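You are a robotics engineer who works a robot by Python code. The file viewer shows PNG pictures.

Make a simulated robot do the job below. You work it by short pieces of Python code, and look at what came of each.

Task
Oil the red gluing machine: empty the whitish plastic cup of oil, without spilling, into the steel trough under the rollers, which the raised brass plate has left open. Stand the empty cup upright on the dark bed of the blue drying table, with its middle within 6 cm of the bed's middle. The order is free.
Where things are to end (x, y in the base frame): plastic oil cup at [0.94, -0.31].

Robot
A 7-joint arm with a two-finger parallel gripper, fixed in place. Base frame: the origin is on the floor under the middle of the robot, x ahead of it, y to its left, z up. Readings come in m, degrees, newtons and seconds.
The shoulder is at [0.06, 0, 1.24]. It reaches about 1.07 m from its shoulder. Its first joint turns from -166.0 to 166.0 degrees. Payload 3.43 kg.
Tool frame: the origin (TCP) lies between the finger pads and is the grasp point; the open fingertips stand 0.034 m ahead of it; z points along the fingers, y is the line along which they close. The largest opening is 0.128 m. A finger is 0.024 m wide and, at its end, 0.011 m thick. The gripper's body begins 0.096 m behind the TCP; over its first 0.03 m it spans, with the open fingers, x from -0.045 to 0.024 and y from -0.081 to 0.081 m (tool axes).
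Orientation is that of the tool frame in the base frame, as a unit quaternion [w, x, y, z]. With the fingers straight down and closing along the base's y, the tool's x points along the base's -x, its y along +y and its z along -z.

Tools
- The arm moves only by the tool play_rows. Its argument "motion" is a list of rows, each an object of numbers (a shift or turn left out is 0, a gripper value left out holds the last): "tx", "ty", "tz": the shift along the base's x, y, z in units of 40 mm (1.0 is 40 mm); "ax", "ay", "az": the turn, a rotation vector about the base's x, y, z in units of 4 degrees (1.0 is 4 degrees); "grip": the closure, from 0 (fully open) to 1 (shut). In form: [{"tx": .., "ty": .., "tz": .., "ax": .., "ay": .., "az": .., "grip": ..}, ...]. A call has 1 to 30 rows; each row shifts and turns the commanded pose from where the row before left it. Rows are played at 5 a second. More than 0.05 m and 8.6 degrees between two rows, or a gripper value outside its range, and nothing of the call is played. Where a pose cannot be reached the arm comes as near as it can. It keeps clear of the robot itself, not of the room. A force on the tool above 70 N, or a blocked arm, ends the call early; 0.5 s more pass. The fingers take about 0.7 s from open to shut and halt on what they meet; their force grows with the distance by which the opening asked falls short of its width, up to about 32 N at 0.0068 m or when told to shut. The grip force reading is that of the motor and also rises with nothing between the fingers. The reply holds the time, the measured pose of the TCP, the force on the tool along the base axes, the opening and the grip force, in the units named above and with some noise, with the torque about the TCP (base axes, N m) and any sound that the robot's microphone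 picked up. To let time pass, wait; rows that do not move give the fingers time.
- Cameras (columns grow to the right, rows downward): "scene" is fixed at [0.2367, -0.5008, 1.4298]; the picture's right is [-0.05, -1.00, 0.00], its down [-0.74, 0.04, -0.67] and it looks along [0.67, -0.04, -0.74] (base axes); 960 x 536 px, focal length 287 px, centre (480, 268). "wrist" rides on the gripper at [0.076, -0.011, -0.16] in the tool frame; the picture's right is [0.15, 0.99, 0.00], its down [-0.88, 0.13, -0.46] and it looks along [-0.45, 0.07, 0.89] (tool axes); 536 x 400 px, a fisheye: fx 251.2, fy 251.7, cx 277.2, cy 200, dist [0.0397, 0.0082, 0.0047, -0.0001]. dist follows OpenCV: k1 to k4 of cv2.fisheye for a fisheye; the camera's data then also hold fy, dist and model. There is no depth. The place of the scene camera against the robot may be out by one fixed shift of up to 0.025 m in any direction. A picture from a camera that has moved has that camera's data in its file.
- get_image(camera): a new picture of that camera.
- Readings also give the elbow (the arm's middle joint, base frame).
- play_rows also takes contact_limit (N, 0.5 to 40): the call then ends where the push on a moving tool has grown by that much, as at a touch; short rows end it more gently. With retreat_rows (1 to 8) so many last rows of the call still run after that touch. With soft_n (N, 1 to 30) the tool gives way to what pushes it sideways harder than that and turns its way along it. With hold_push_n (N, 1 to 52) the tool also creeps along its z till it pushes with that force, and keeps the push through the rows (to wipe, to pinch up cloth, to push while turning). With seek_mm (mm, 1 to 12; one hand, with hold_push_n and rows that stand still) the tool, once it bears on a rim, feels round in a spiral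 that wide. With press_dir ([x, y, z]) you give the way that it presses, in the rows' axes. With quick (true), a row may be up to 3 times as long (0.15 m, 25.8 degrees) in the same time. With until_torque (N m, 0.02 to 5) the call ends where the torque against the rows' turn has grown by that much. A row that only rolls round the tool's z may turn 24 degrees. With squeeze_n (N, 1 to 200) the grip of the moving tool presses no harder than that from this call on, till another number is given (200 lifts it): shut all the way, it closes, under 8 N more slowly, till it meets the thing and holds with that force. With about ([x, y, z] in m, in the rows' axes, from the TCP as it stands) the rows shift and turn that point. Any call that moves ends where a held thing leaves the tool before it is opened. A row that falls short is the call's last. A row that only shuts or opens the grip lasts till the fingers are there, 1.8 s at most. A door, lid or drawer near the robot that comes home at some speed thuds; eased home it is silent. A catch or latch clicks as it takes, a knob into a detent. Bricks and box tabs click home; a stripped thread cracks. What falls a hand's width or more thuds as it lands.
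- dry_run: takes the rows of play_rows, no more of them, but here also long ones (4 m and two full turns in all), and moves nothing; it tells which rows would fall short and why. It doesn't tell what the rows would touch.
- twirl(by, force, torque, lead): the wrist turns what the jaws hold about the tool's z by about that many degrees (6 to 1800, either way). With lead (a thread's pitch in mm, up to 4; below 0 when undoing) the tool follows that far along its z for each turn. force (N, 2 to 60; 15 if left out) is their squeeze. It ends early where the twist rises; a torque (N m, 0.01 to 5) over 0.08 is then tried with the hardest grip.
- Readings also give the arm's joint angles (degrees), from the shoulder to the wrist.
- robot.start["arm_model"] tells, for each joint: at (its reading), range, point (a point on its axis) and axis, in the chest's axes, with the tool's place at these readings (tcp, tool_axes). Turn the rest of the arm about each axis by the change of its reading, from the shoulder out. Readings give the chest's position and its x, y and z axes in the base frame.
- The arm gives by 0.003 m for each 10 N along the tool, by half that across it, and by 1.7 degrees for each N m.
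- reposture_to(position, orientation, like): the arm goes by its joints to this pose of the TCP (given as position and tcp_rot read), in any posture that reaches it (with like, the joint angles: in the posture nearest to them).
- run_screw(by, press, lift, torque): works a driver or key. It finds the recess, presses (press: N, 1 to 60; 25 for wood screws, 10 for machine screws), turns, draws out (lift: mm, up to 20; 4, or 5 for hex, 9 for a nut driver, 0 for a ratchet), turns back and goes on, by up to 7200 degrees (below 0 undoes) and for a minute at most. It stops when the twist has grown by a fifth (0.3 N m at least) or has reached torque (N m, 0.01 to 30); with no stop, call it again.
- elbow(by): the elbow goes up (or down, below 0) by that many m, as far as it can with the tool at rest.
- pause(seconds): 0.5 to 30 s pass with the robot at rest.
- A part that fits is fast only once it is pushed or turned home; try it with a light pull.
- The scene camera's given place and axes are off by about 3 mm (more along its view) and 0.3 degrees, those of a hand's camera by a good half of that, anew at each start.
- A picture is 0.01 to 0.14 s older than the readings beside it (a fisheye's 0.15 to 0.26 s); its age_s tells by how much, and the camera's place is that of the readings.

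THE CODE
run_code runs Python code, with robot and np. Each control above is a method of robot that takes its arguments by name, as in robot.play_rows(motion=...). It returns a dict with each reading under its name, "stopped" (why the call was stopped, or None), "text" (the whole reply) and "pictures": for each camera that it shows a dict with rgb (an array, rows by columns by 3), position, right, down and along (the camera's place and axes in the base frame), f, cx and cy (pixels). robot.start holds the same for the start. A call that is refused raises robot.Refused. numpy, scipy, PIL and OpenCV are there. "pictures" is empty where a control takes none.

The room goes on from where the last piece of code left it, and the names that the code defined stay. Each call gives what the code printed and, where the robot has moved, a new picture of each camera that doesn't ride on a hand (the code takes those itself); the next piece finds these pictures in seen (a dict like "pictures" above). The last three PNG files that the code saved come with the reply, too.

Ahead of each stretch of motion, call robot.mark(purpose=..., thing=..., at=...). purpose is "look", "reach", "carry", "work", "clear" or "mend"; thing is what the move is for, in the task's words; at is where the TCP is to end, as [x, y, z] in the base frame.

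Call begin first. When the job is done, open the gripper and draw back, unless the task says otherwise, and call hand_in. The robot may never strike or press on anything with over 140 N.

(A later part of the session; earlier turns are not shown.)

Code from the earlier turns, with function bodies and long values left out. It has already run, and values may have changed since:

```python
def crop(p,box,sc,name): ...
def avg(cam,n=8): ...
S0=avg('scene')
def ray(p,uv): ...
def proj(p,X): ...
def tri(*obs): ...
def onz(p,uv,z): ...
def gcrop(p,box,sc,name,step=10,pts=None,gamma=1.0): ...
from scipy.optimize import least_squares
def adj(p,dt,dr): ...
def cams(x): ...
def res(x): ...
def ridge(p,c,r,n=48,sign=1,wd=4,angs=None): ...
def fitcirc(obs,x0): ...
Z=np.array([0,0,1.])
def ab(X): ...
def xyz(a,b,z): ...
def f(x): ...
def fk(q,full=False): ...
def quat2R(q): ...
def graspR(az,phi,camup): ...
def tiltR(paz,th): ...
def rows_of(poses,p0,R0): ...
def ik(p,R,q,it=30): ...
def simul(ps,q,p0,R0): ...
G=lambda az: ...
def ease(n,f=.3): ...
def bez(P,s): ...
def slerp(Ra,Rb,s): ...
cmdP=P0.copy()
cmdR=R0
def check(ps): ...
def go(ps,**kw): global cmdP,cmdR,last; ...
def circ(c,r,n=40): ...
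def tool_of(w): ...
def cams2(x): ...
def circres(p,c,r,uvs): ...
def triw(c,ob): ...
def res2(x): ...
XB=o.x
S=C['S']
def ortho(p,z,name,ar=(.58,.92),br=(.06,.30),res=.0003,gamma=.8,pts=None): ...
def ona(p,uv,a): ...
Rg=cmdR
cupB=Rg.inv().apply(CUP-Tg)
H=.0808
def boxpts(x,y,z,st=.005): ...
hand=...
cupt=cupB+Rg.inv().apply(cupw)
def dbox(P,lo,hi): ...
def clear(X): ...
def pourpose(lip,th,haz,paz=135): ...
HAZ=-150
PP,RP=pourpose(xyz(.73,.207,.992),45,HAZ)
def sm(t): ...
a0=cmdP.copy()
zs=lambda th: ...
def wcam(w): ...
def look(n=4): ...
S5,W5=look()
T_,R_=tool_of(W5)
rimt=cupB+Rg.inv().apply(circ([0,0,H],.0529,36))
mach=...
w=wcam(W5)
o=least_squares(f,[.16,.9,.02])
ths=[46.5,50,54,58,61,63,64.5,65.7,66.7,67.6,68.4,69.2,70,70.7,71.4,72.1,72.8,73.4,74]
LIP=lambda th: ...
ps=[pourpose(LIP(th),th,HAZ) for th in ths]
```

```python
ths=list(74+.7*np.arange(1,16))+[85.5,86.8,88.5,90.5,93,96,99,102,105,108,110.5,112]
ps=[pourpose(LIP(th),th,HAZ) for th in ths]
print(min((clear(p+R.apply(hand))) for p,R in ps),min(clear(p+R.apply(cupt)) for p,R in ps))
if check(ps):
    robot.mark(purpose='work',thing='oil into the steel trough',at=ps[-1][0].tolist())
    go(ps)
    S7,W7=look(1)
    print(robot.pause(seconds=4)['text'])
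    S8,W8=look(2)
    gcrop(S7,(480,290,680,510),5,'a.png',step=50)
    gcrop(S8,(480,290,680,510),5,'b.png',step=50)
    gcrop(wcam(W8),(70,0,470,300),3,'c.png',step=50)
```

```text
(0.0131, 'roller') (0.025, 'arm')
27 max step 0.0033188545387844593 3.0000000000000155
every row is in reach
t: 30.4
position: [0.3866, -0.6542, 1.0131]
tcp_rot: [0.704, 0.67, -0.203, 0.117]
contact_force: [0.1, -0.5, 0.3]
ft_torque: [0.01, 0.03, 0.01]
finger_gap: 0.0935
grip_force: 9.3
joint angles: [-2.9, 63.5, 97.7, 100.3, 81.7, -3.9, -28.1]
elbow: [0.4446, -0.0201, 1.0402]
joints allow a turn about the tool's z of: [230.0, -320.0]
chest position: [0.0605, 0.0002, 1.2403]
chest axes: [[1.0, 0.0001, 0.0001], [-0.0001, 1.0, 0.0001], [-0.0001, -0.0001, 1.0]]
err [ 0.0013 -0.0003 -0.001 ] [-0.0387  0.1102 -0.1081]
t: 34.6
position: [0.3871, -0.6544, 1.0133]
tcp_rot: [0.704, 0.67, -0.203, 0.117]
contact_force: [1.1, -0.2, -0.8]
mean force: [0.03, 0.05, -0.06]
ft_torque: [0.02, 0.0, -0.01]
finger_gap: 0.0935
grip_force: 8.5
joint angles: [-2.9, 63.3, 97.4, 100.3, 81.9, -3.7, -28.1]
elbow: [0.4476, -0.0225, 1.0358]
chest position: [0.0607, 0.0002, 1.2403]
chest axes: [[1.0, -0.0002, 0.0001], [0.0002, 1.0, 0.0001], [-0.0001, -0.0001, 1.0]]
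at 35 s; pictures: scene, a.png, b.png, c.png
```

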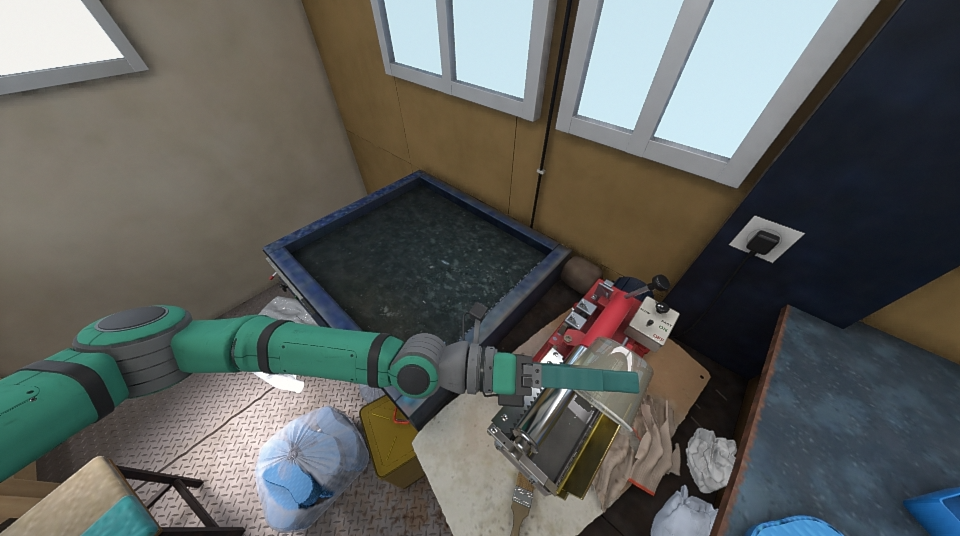

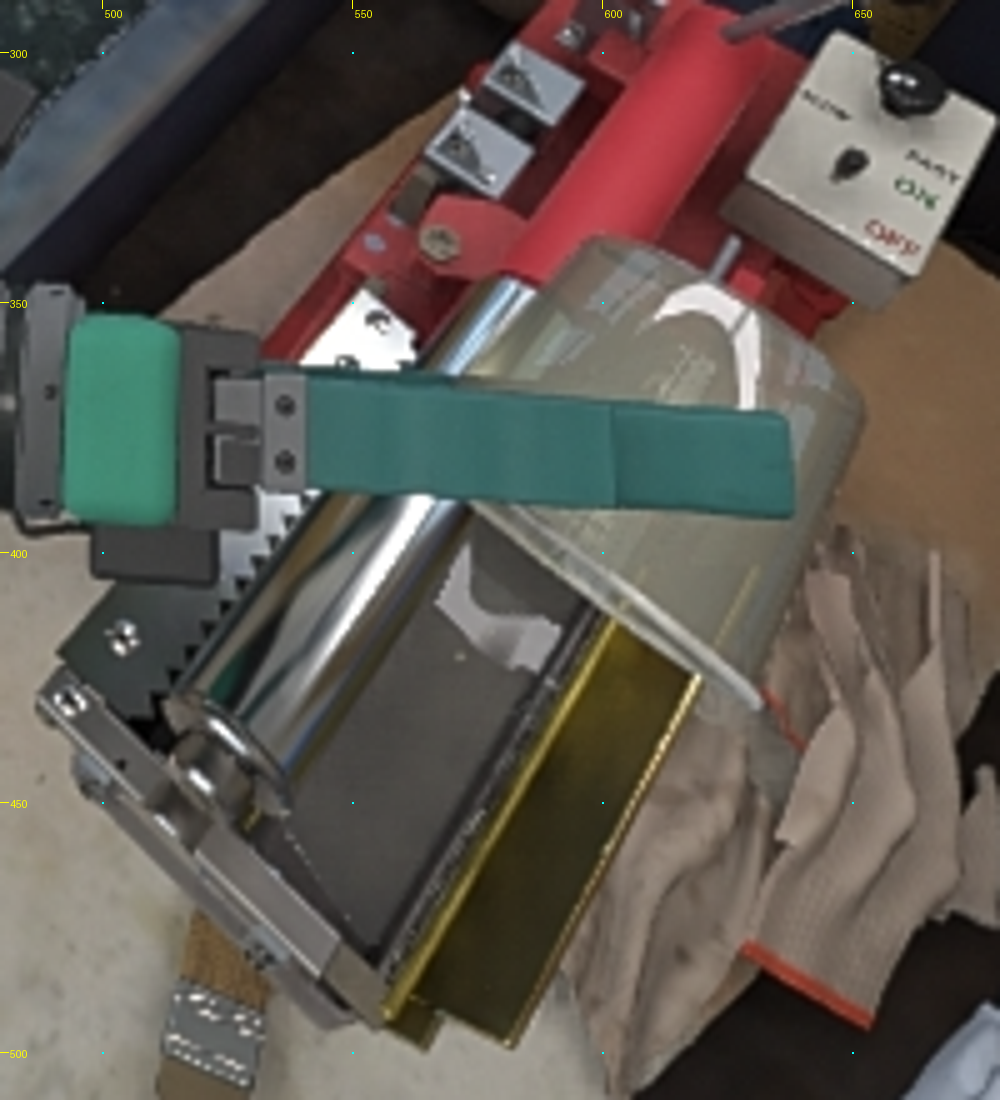

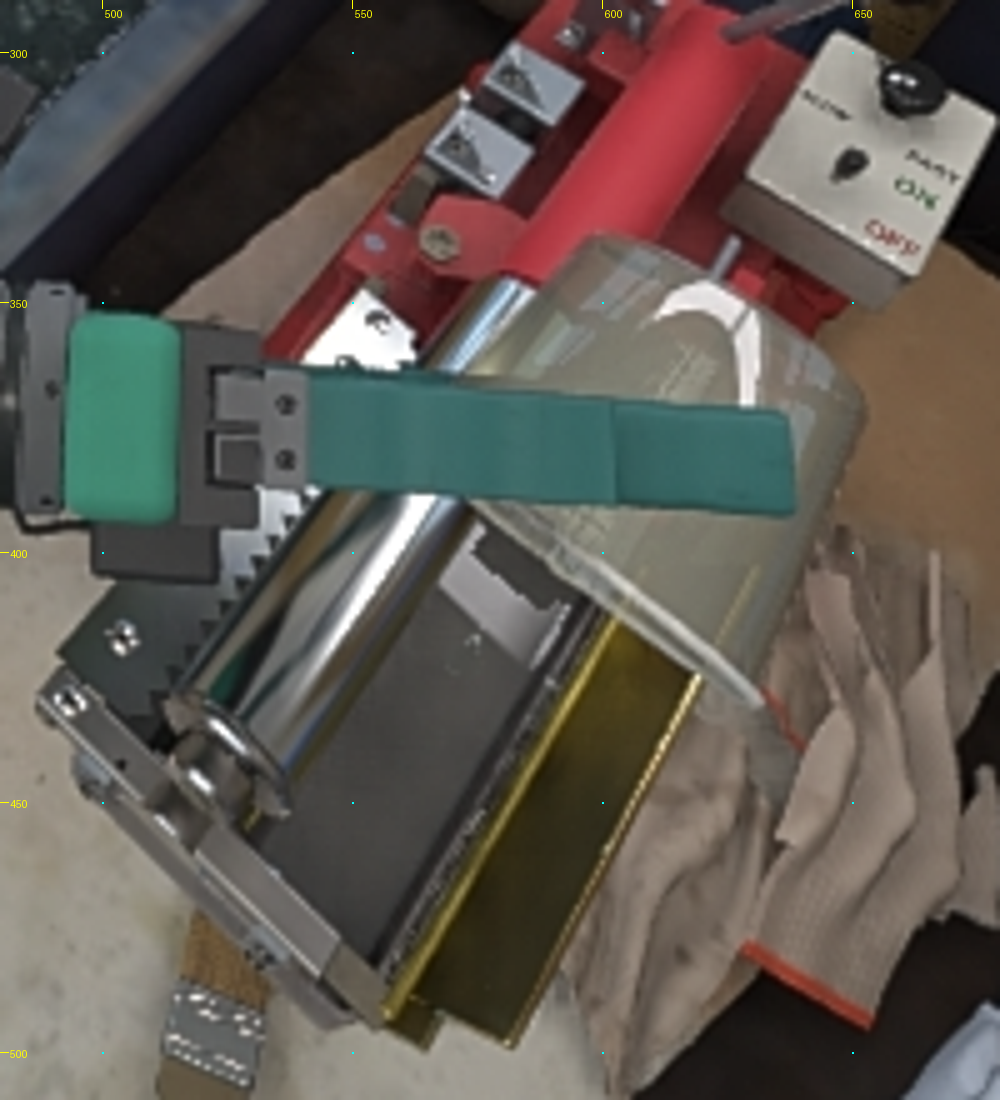

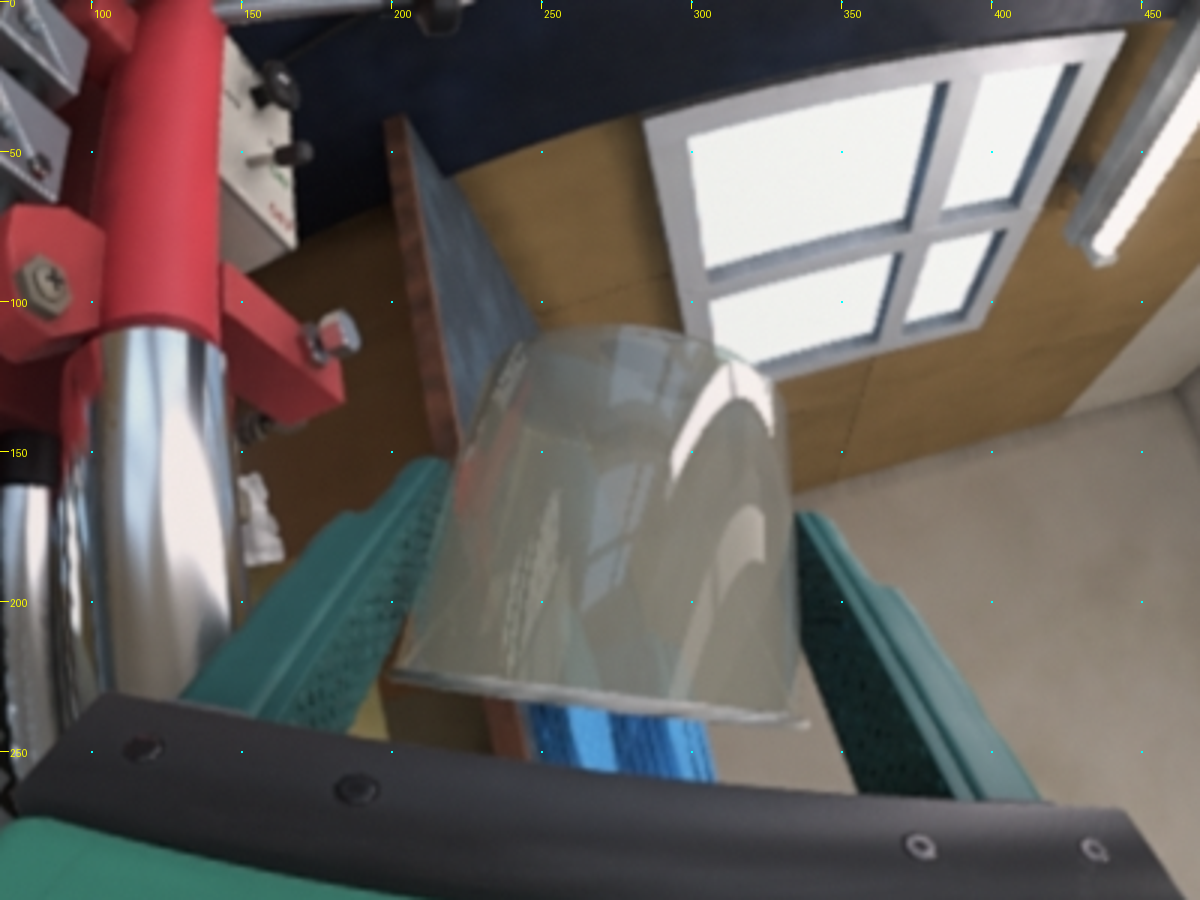

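```python
ims=[]
for i in range(3):
    last=robot.pause(seconds=2)
    s,w=look(1);ims.append(s['rgb'][370:470,540:640])
crop(np.hstack(ims),(0,0,300,100),5,'a.png');print(last['text'])
for z in (.734,.738):
    c=np.array([onz(S,uv,z) for uv in [(412,383),(552,249.5),(419.5,176.5),(283,246)]]);print(c.mean(0))
    c=np.array([onz(S,uv,z) for uv in [(408.5,417),(571,250),(419.5,169.5),(262.5,247.5)]]);print(c.mean(0))
```

```text
t: 45.0
position: [0.3854, -0.6538, 1.0125]
tcp_rot: [0.704, 0.67, -0.203, 0.117]
contact_force: [-0.4, -0.2, 0.4]
mean force: [-0.07, 0.11, -0.04]
ft_torque: [0.0, 0.03, -0.05]
finger_gap: 0.0935
grip_force: 8.9
joint angles: [-2.9, 63.8, 97.9, 100.4, 81.0, -4.2, -27.6]
elbow: [0.4496, -0.0225, 1.0429]
chest position: [0.0606, 0.0003, 1.2403]
chest axes: [[1.0, -0.0001, 0.0001], [0.0001, 1.0, 0.0001], [-0.0001, -0.0001, 1.0]]
[ 0.9584 -0.3055  0.734 ]
[ 0.953  -0.3032  0.734 ]
[ 0.9542 -0.3065  0.738 ]
[ 0.9488 -0.3043  0.738 ]
at 45 s; pictures: scene, a.png
```

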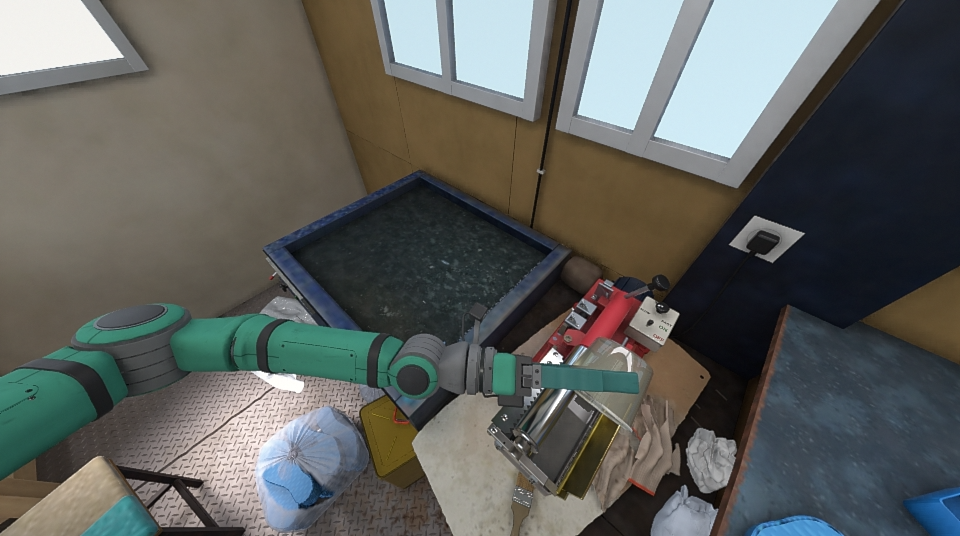

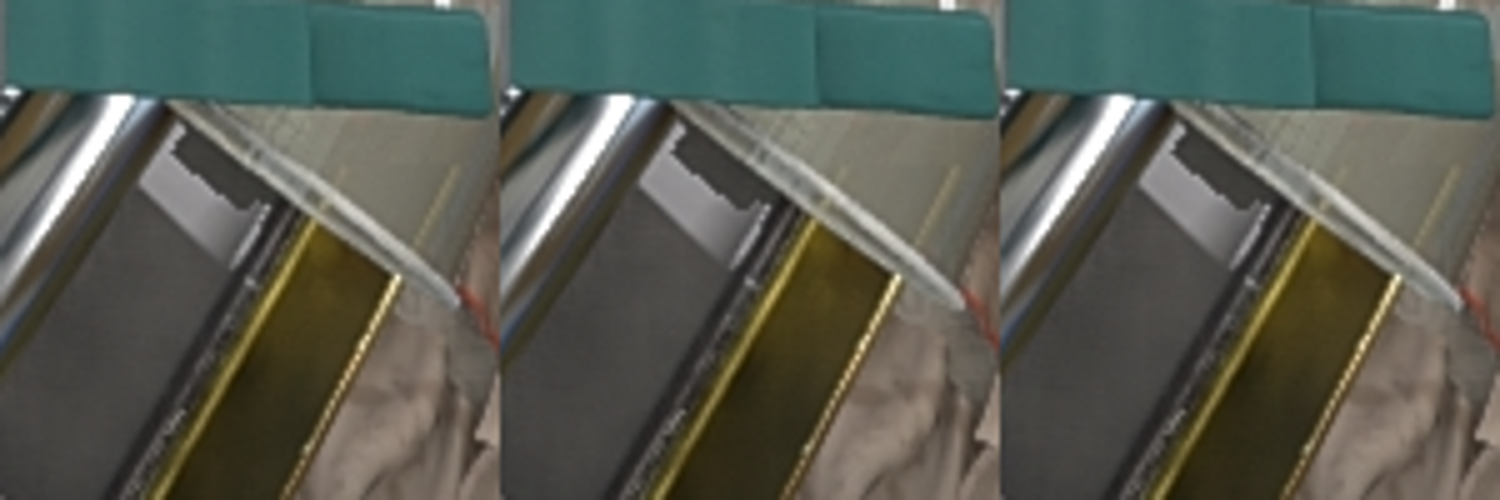

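```python
ths=112-(112-45)*ease(12,.25)
ps=[pourpose(LIP(th)+Z*.015*(112-th)/67,th,HAZ) for th in ths]
RF=G(-21);PF=np.array([.94,-.31,.701])-RF.apply(cupB);print(PF)
def carry(a0):
    return [(bez([a0,xyz(.80,.02,1.07),PF+[-.10,-.03,.22],PF+[0,0,.025]],s),tiltR(135,45*(1-sm(s/.5)))*G(HAZ+(-21-HAZ)*s)) for s in ease(28,.22)]
p2=carry(ps[-1][0])
print(min((clear(p+R.apply(hand))) for p,R in ps+p2[:20]),min(clear(p+R.apply(cupt)) for p,R in ps+p2[:20]))
print(robot.dry_run(motion=rows_of(ps[1::2]+p2[1::2]+[(PF-[0,0,.008],RF)],cmdP,cmdR))['text'])
if check(ps):
    robot.mark(purpose='work',thing='plastic oil cup',at=ps[-1][0].tolist())
    go(ps)
    S9,W9=look(2)
    gcrop(S9,(480,290,680,510),5,'a.png',step=50)
    gcrop(wcam(W9),(70,0,470,300),3,'b.png',step=50)
```

```text
[ 0.9235 -0.3037  0.7533]
(0.0152, 'roller') (0.0256, 'roller')
every row is in reach
12 max step 0.007165035845251097 6.823008268458119
every row is in reach
t: 47.8
position: [0.4258, -0.693, 1.0254]
tcp_rot: [0.403, 0.88, 0.061, -0.244]
contact_force: [0.2, 0.6, -0.6]
ft_torque: [-0.06, 0.04, -0.01]
finger_gap: 0.0935
grip_force: 9.2
joint angles: [13.7, 96.7, 110.0, 77.9, 26.2, 30.0, -59.8]
elbow: [0.4717, -0.1419, 1.2768]
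joints allow a turn about the tool's z of: [250.0, -160.0]
chest position: [0.0607, 0.0002, 1.2403]
chest axes: [[1.0, 0.0002, 0.0], [-0.0002, 1.0, 0.0001], [0.0, -0.0001, 1.0]]
err [ 0.0009  0.0005 -0.0022] [0.1852 0.2637 0.0789]
at 48 s; pictures: scene, a.png, b.png
```

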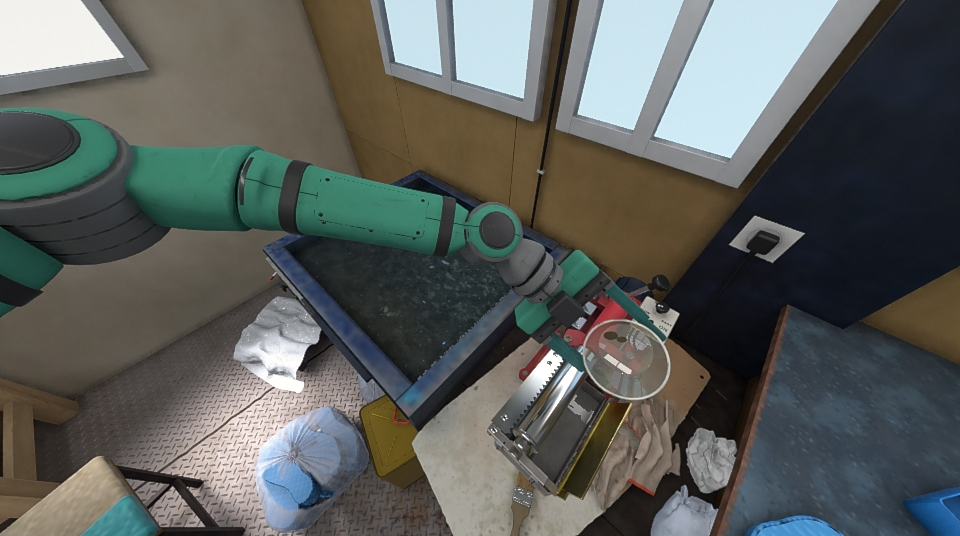

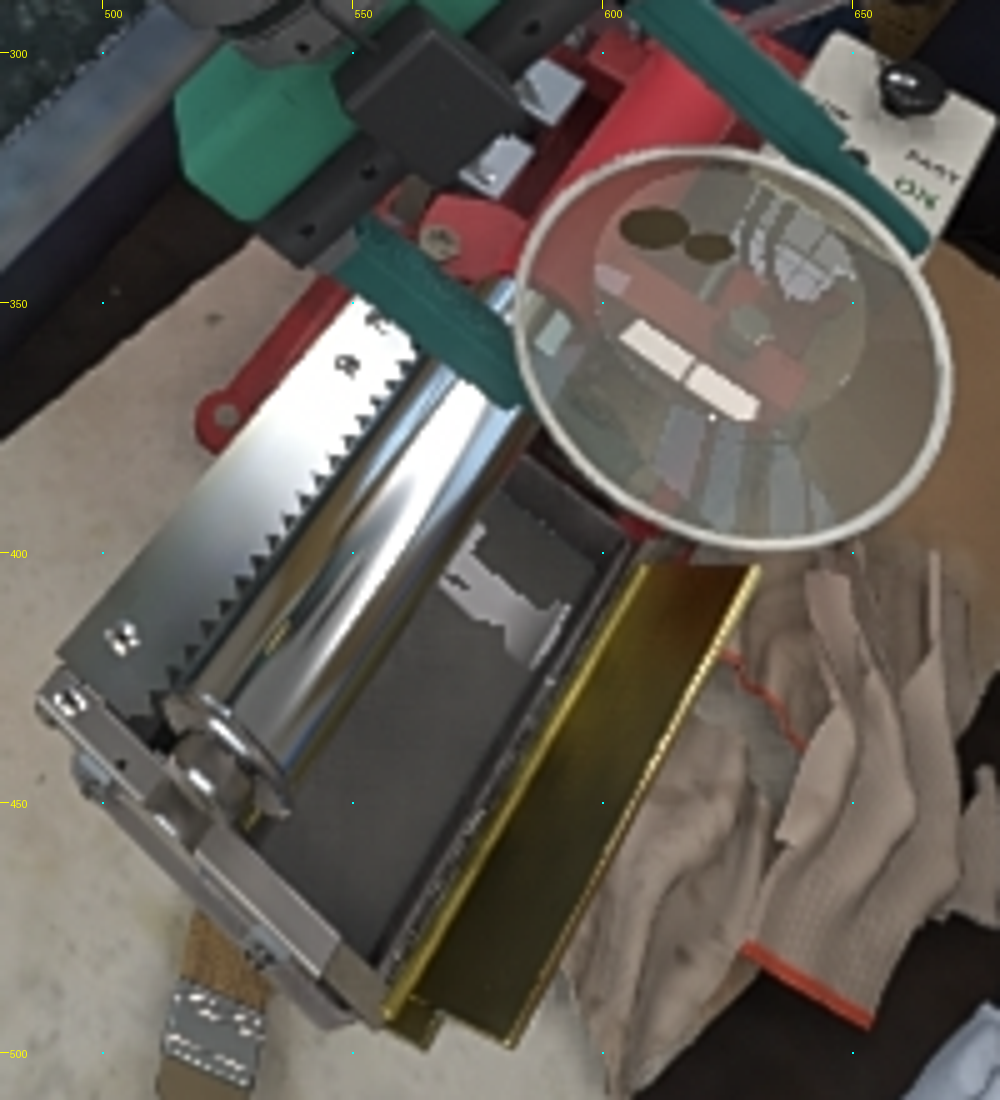

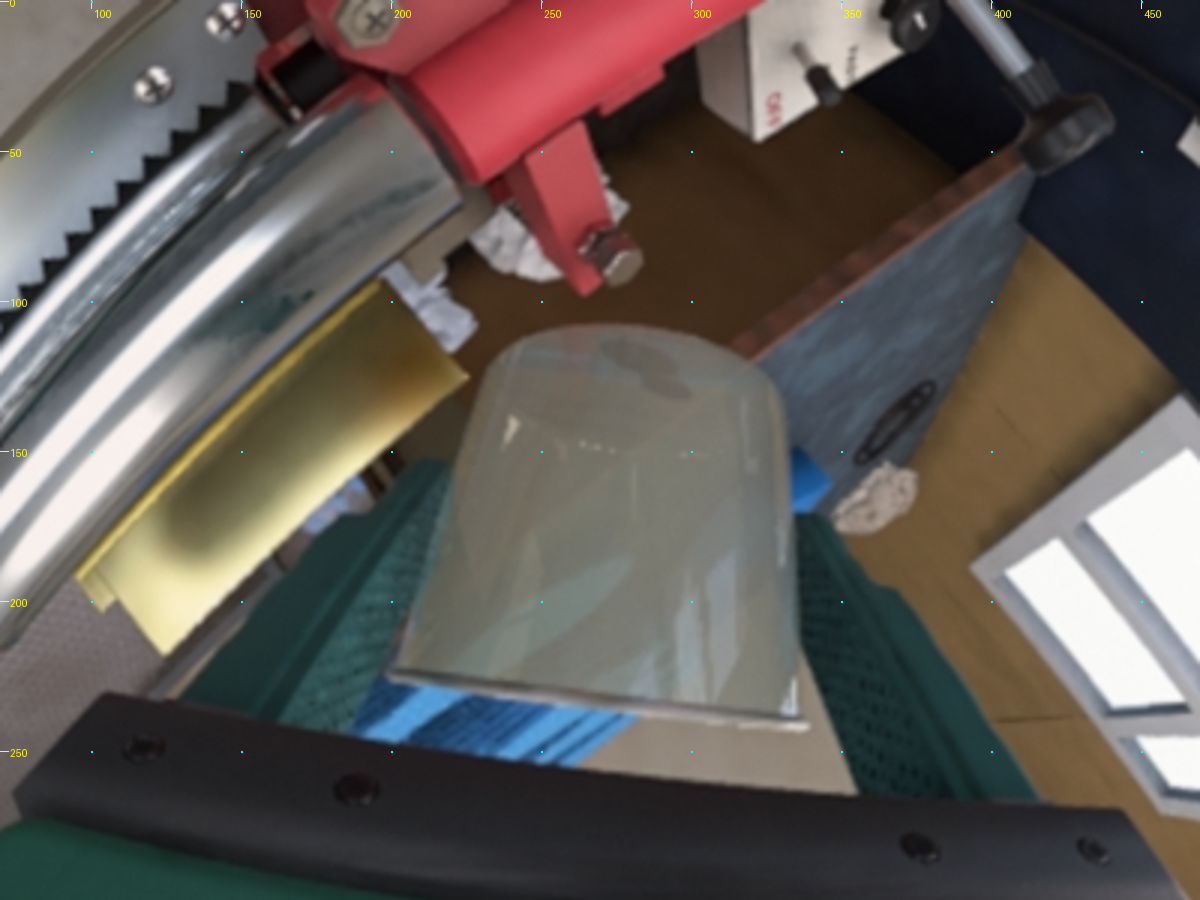

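```python
ps=carry(cmdP.copy())
if check(ps):
    robot.mark(purpose='carry',thing='plastic oil cup',at=PF.tolist())
    go(ps)
    S10,W10=look(4)
    T_,R_=tool_of(W10)
    gcrop(S10,(340,190,540,330),6,'a.png',gamma=.7)
    gcrop(wcam(W10),(40,30,440,260),3,'b.png',step=20,gamma=.7,pts=[(np.array([[0.9201,-0.3988,0.7003]]),'red')])
```

```text
28 max step 0.03370304967196458 7.908336741655315
every row is in reach
t: 53.7
position: [0.9232, -0.3053, 0.7764]
tcp_rot: [0.453, 0.163, 0.872, -0.085]
contact_force: [-1.1, 0.3, -0.2]
ft_torque: [0.01, -0.01, 0.0]
finger_gap: 0.0935
grip_force: 8.7
joint angles: [-0.8, 79.6, 129.0, 49.6, -23.6, -20.5, -100.3]
elbow: [0.4841, -0.0254, 1.1377]
joints allow a turn about the tool's z of: [300.0, -290.0]
chest position: [0.0606, 0.0002, 1.2403]
chest axes: [[1.0, -0.0002, 0.0], [0.0002, 1.0, 0.0001], [0.0, -0.0001, 1.0]]
err [-0.0003 -0.0016 -0.0019] [ 0.0026  0.0962 -0.1926]
at 54 s; pictures: scene, a.png, b.png
```

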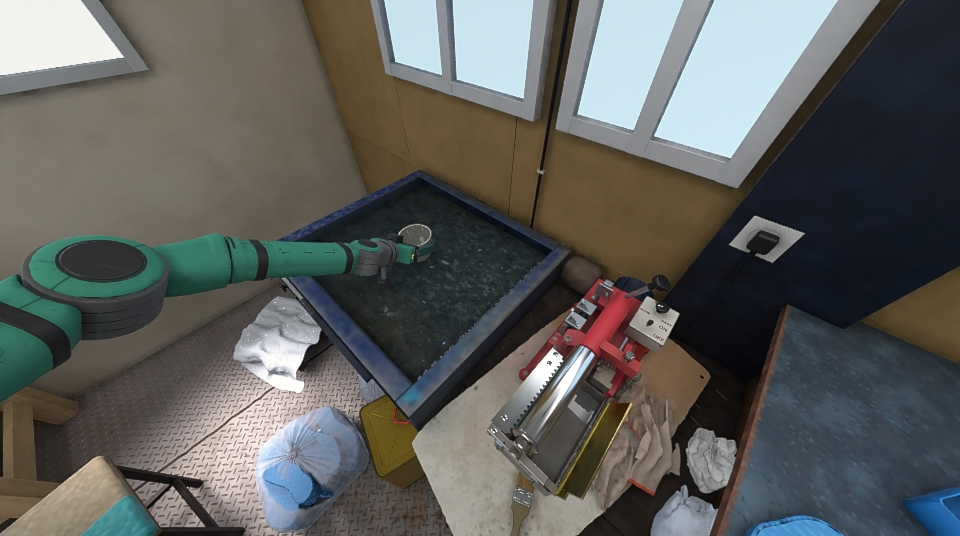

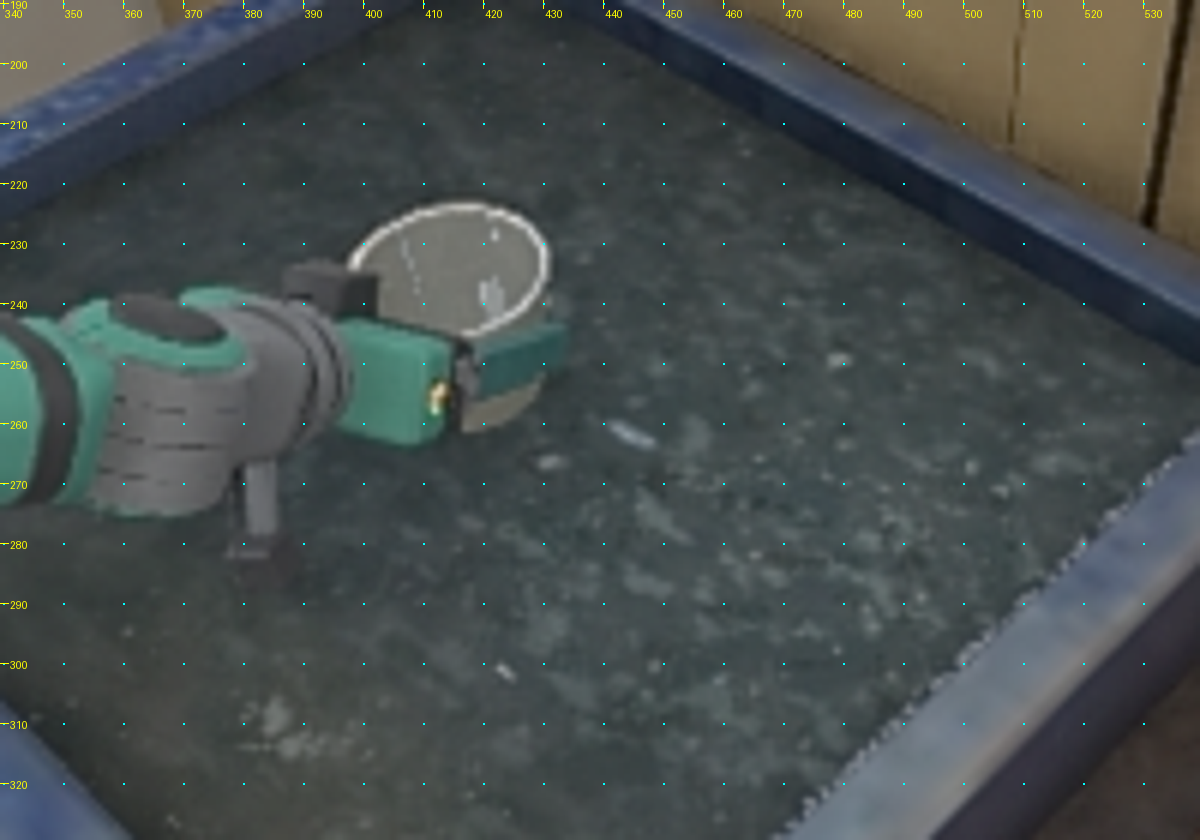

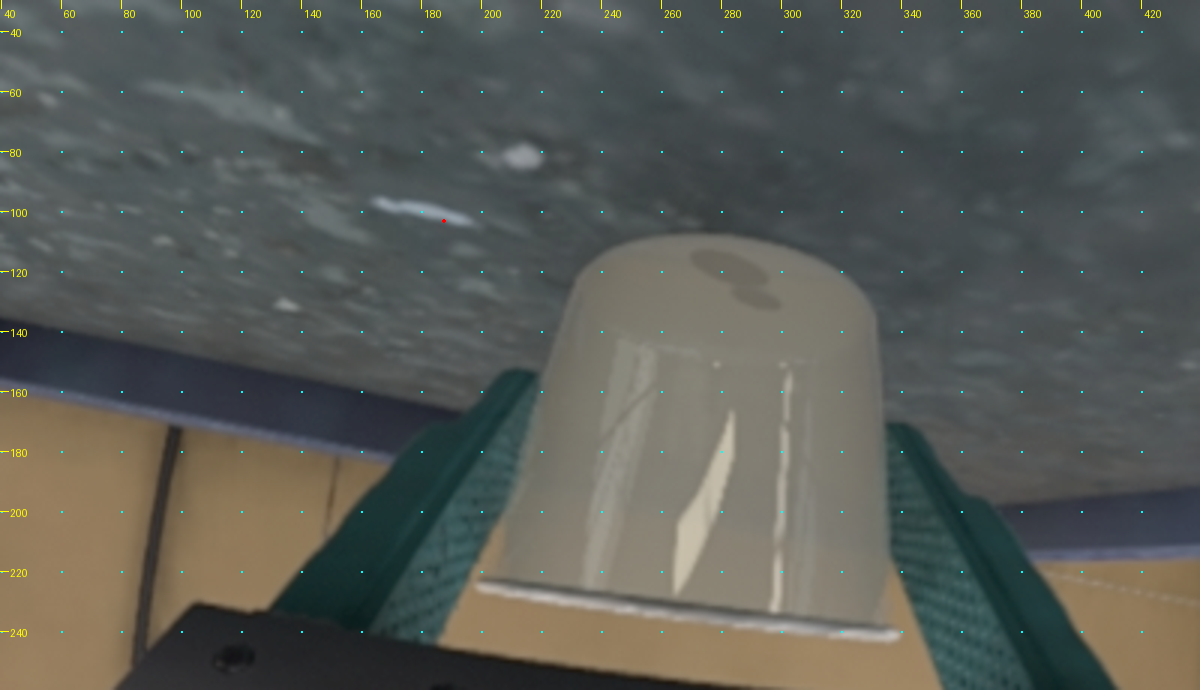

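```python
w=wcam(W10)
zz=[]
for a_,b_ in [((444.7,261.7),(180,99.7)),((431,266.3),(213.5,81.5)),((479.2,249.2),(135,130.7))]:
    X=triw({'S':S,'w':w},{'S':a_,'w':b_});print(X);zz.append(X[2])
zb=np.mean(zz[:2]);PF[2]=zb+.0523
a0=cmdP.copy();tgt=PF-[0,0,.002]
ps=[(a0+(tgt+[0,0,.007]-a0)*s,RF) for s in (.25,.5,.75,1)]+[(tgt+[0,0,d],RF) for d in(.0056,.0042,.0028,.0014,0)]
robot.mark(purpose='carry',thing='plastic oil cup',at=PF.tolist())
go(ps,contact_limit=2.5)
W11=avg('wrist',3);gcrop(wcam(W11),(40,30,440,260),3,'b.png',step=50,gamma=.7)
```

```text
[ 0.9114 -0.4009  0.7013]
[ 0.8932 -0.3553  0.7008]
[ 0.9673 -0.5219  0.7002]
t: 55.9
position: [0.9233, -0.3034, 0.7546]
tcp_rot: [0.455, 0.163, 0.871, -0.085]
contact_force: [-0.1, 0.2, 0.9]
ft_torque: [0.03, -0.05, -0.03]
finger_gap: 0.0935
grip_force: 9.4
joint angles: [-0.6, 75.1, 123.8, 45.2, -22.6, -19.5, -94.8]
elbow: [0.4774, -0.0316, 1.1065]
joints allow a turn about the tool's z of: [300.0, -290.0]
chest position: [0.0606, 0.0003, 1.2403]
chest axes: [[1.0, -0.0002, 0.0], [0.0002, 1.0, 0.0], [0.0, 0.0, 1.0]]
stopped in row 8: the force on the tool changed by as much as was asked; the commanded pose now lies on the row's line, as far along as the tool got
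err [-0.0002  0.0003  0.0033] [-0.0441 -0.1558 -0.1918]
at 56 s; pictures: scene, b.png
```

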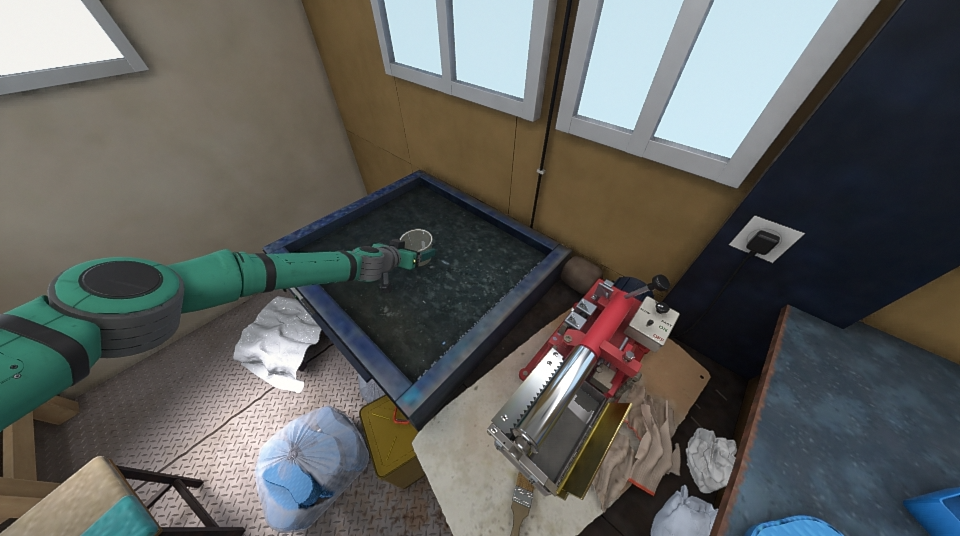

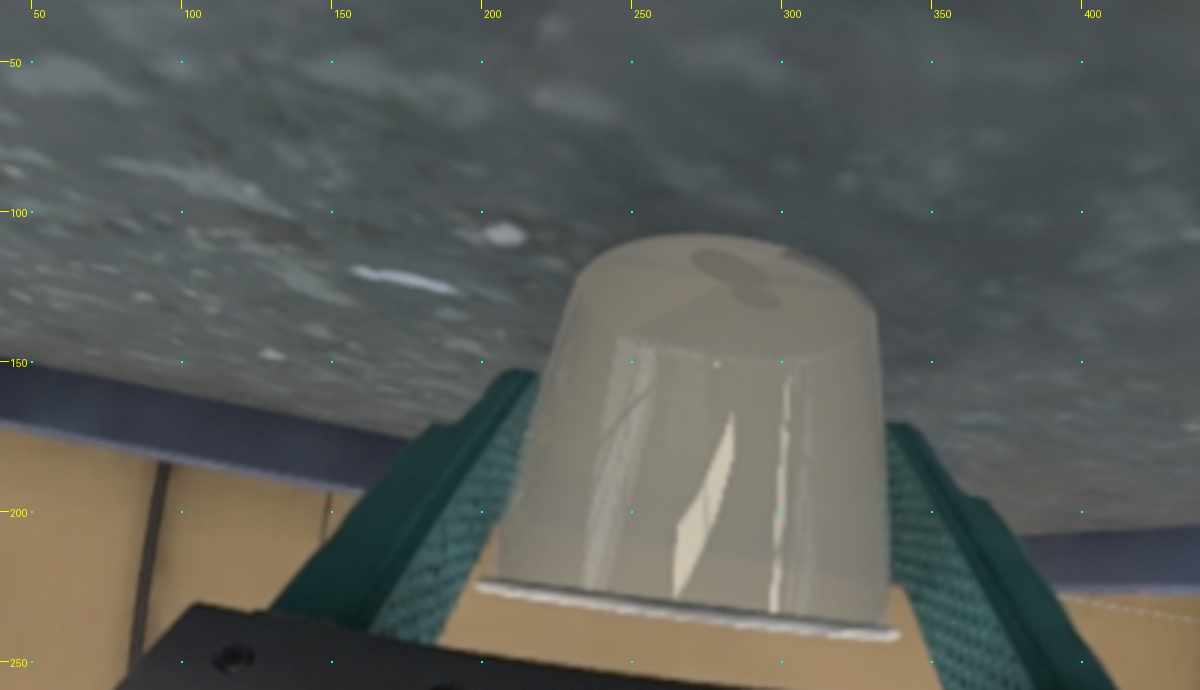

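```python
a0=cmdP.copy();tz=cmdR.apply([0,0,1]);end=a0-.16*tz+[0,0,.06]
ps=[(a0,cmdR,0.0)]+[(bez([a0,a0-.10*tz,end],s),cmdR,0.0) for s in ease(10)]
if check(ps):
    robot.mark(purpose='clear',thing='plastic oil cup',at=end.tolist())
    go(ps)
    S12,W12=look(6)
    pts=[(circ([.94,-.31,.7825],.0529,24),'red')]
    gcrop(wcam(W12),(100,0,450,260),3,'a.png',step=50,gamma=.7,pts=pts+[(circ([.94,-.31,.701],.041,24),'lime')])
    gcrop(S12,(340,190,500,310),6,'b.png',step=50,gamma=.7,pts=pts)
    crop(np.hstack([S0['rgb'][260:536,400:720],S12['rgb'][260:536,400:720]]),(0,0,640,276),3,'c.png')
```

```text
11 max step 0.02606424665309413 0.0
every row is in reach
t: 58.8
position: [0.8006, -0.2574, 0.9044]
tcp_rot: [0.455, 0.164, 0.871, -0.086]
contact_force: [0.5, 0.1, 0.0]
ft_torque: [-0.01, 0.0, -0.01]
finger_gap: 0.1276
grip_force: 0.1
joint angles: [-21.6, 92.7, 119.7, 96.1, -20.5, -44.3, -98.9]
elbow: [0.4798, 0.1276, 1.2378]
joints allow a turn about the tool's z of: [310.0, -170.0]
chest position: [0.06, 0.0003, 1.2403]
chest axes: [[1.0, -0.0017, 0.0001], [0.0017, 1.0, 0.0], [-0.0001, 0.0, 1.0]]
err [-0.0002 -0.0014 -0.0016] [-0.0477  0.0089 -0.152 ]
at 59 s; pictures: scene, a.png, b.png, c.png
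```

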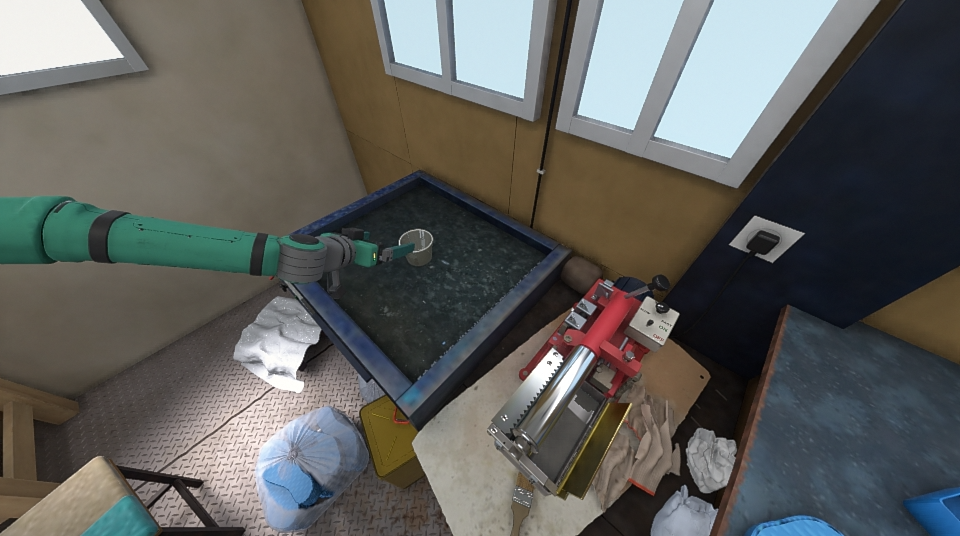

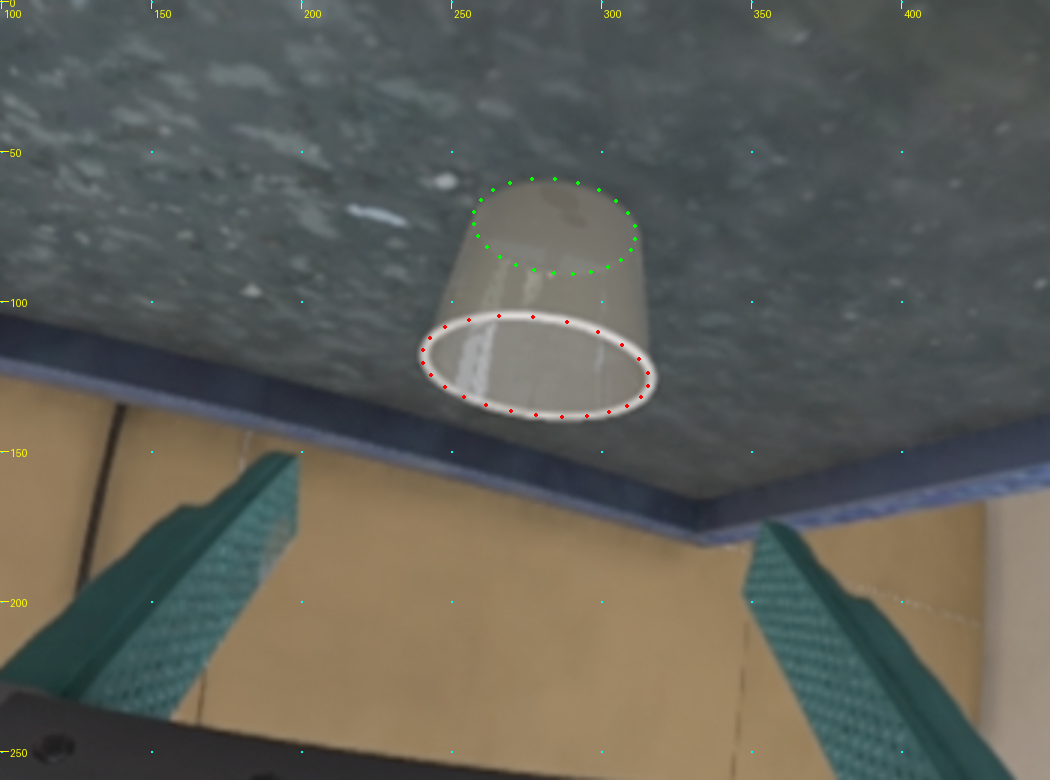

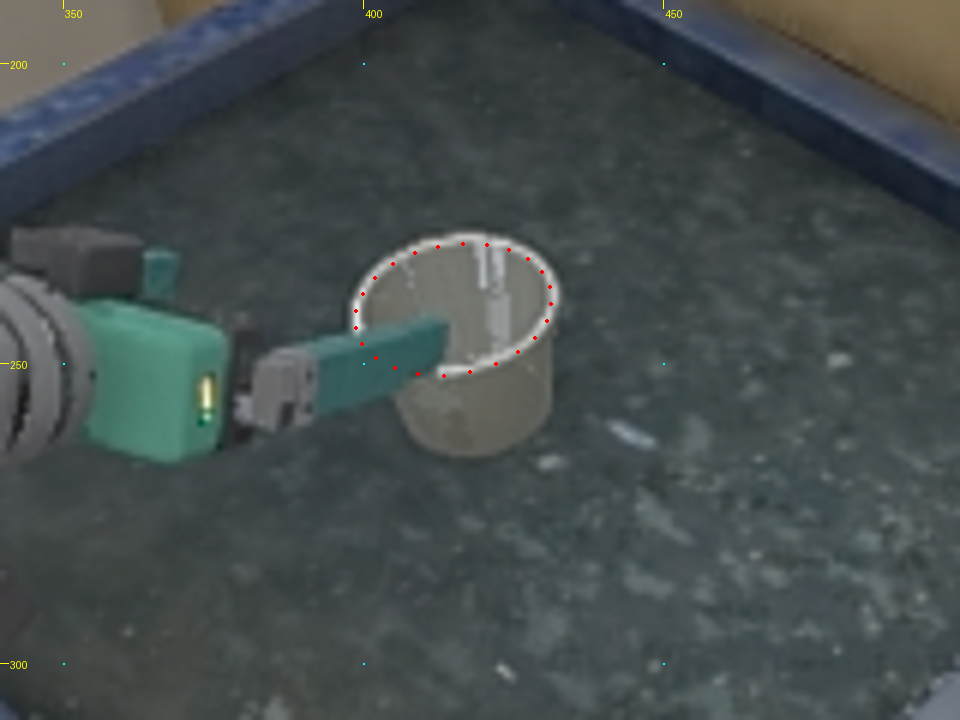

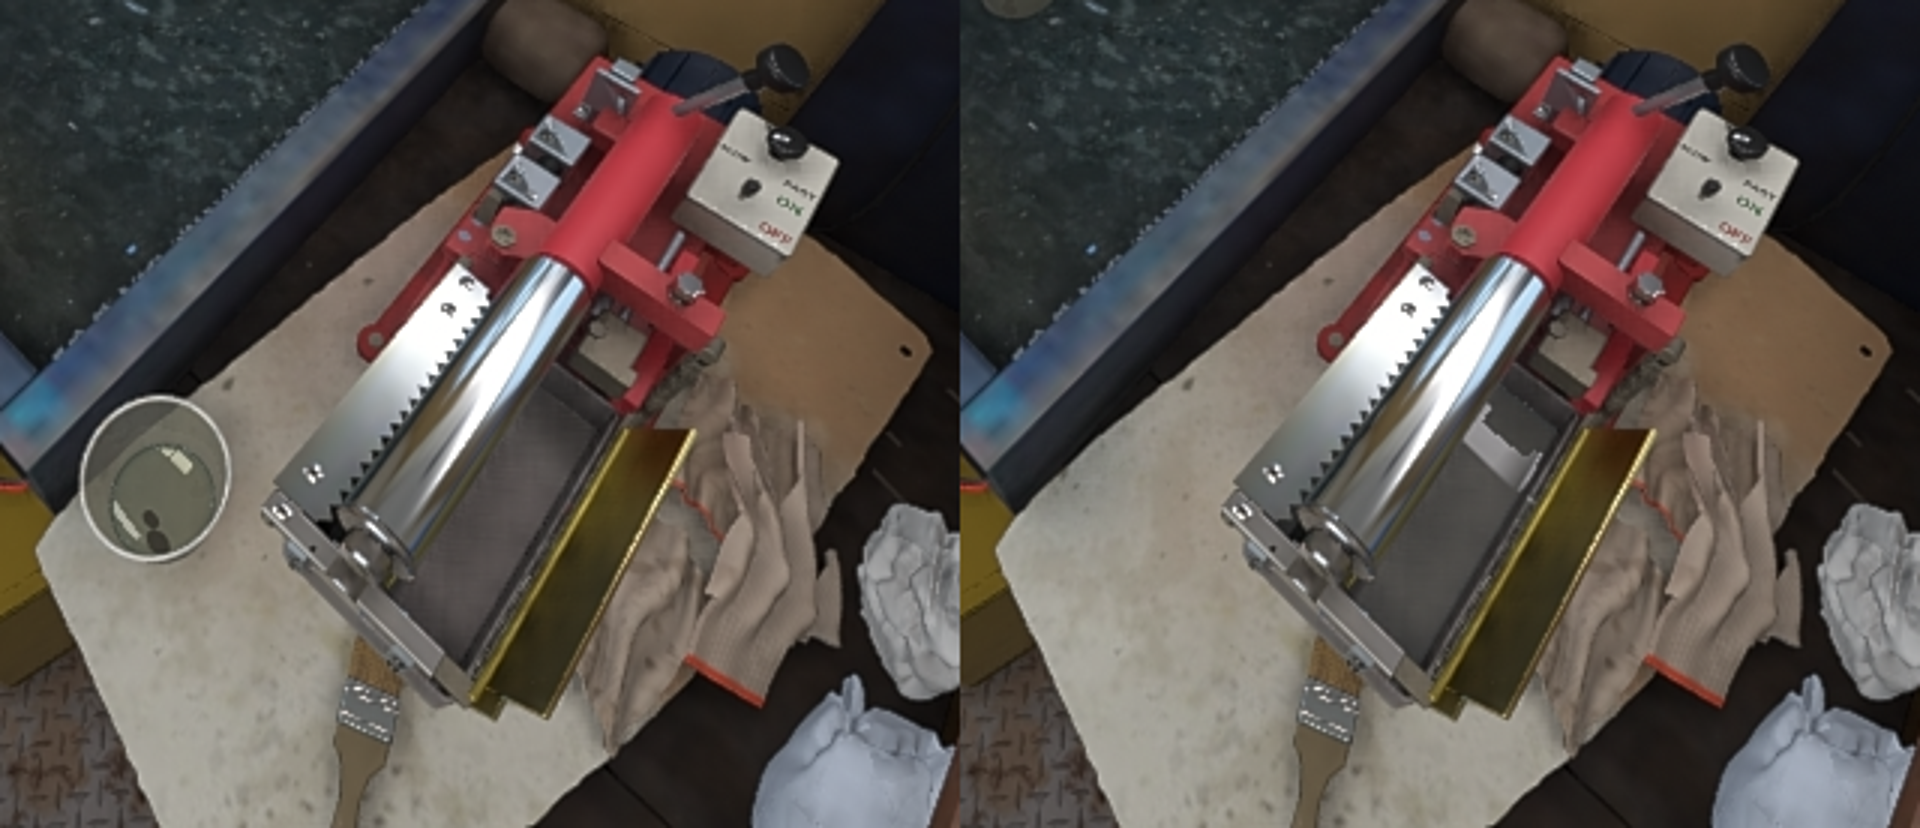

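Request:
hand_in()

```text
Handed in.
```

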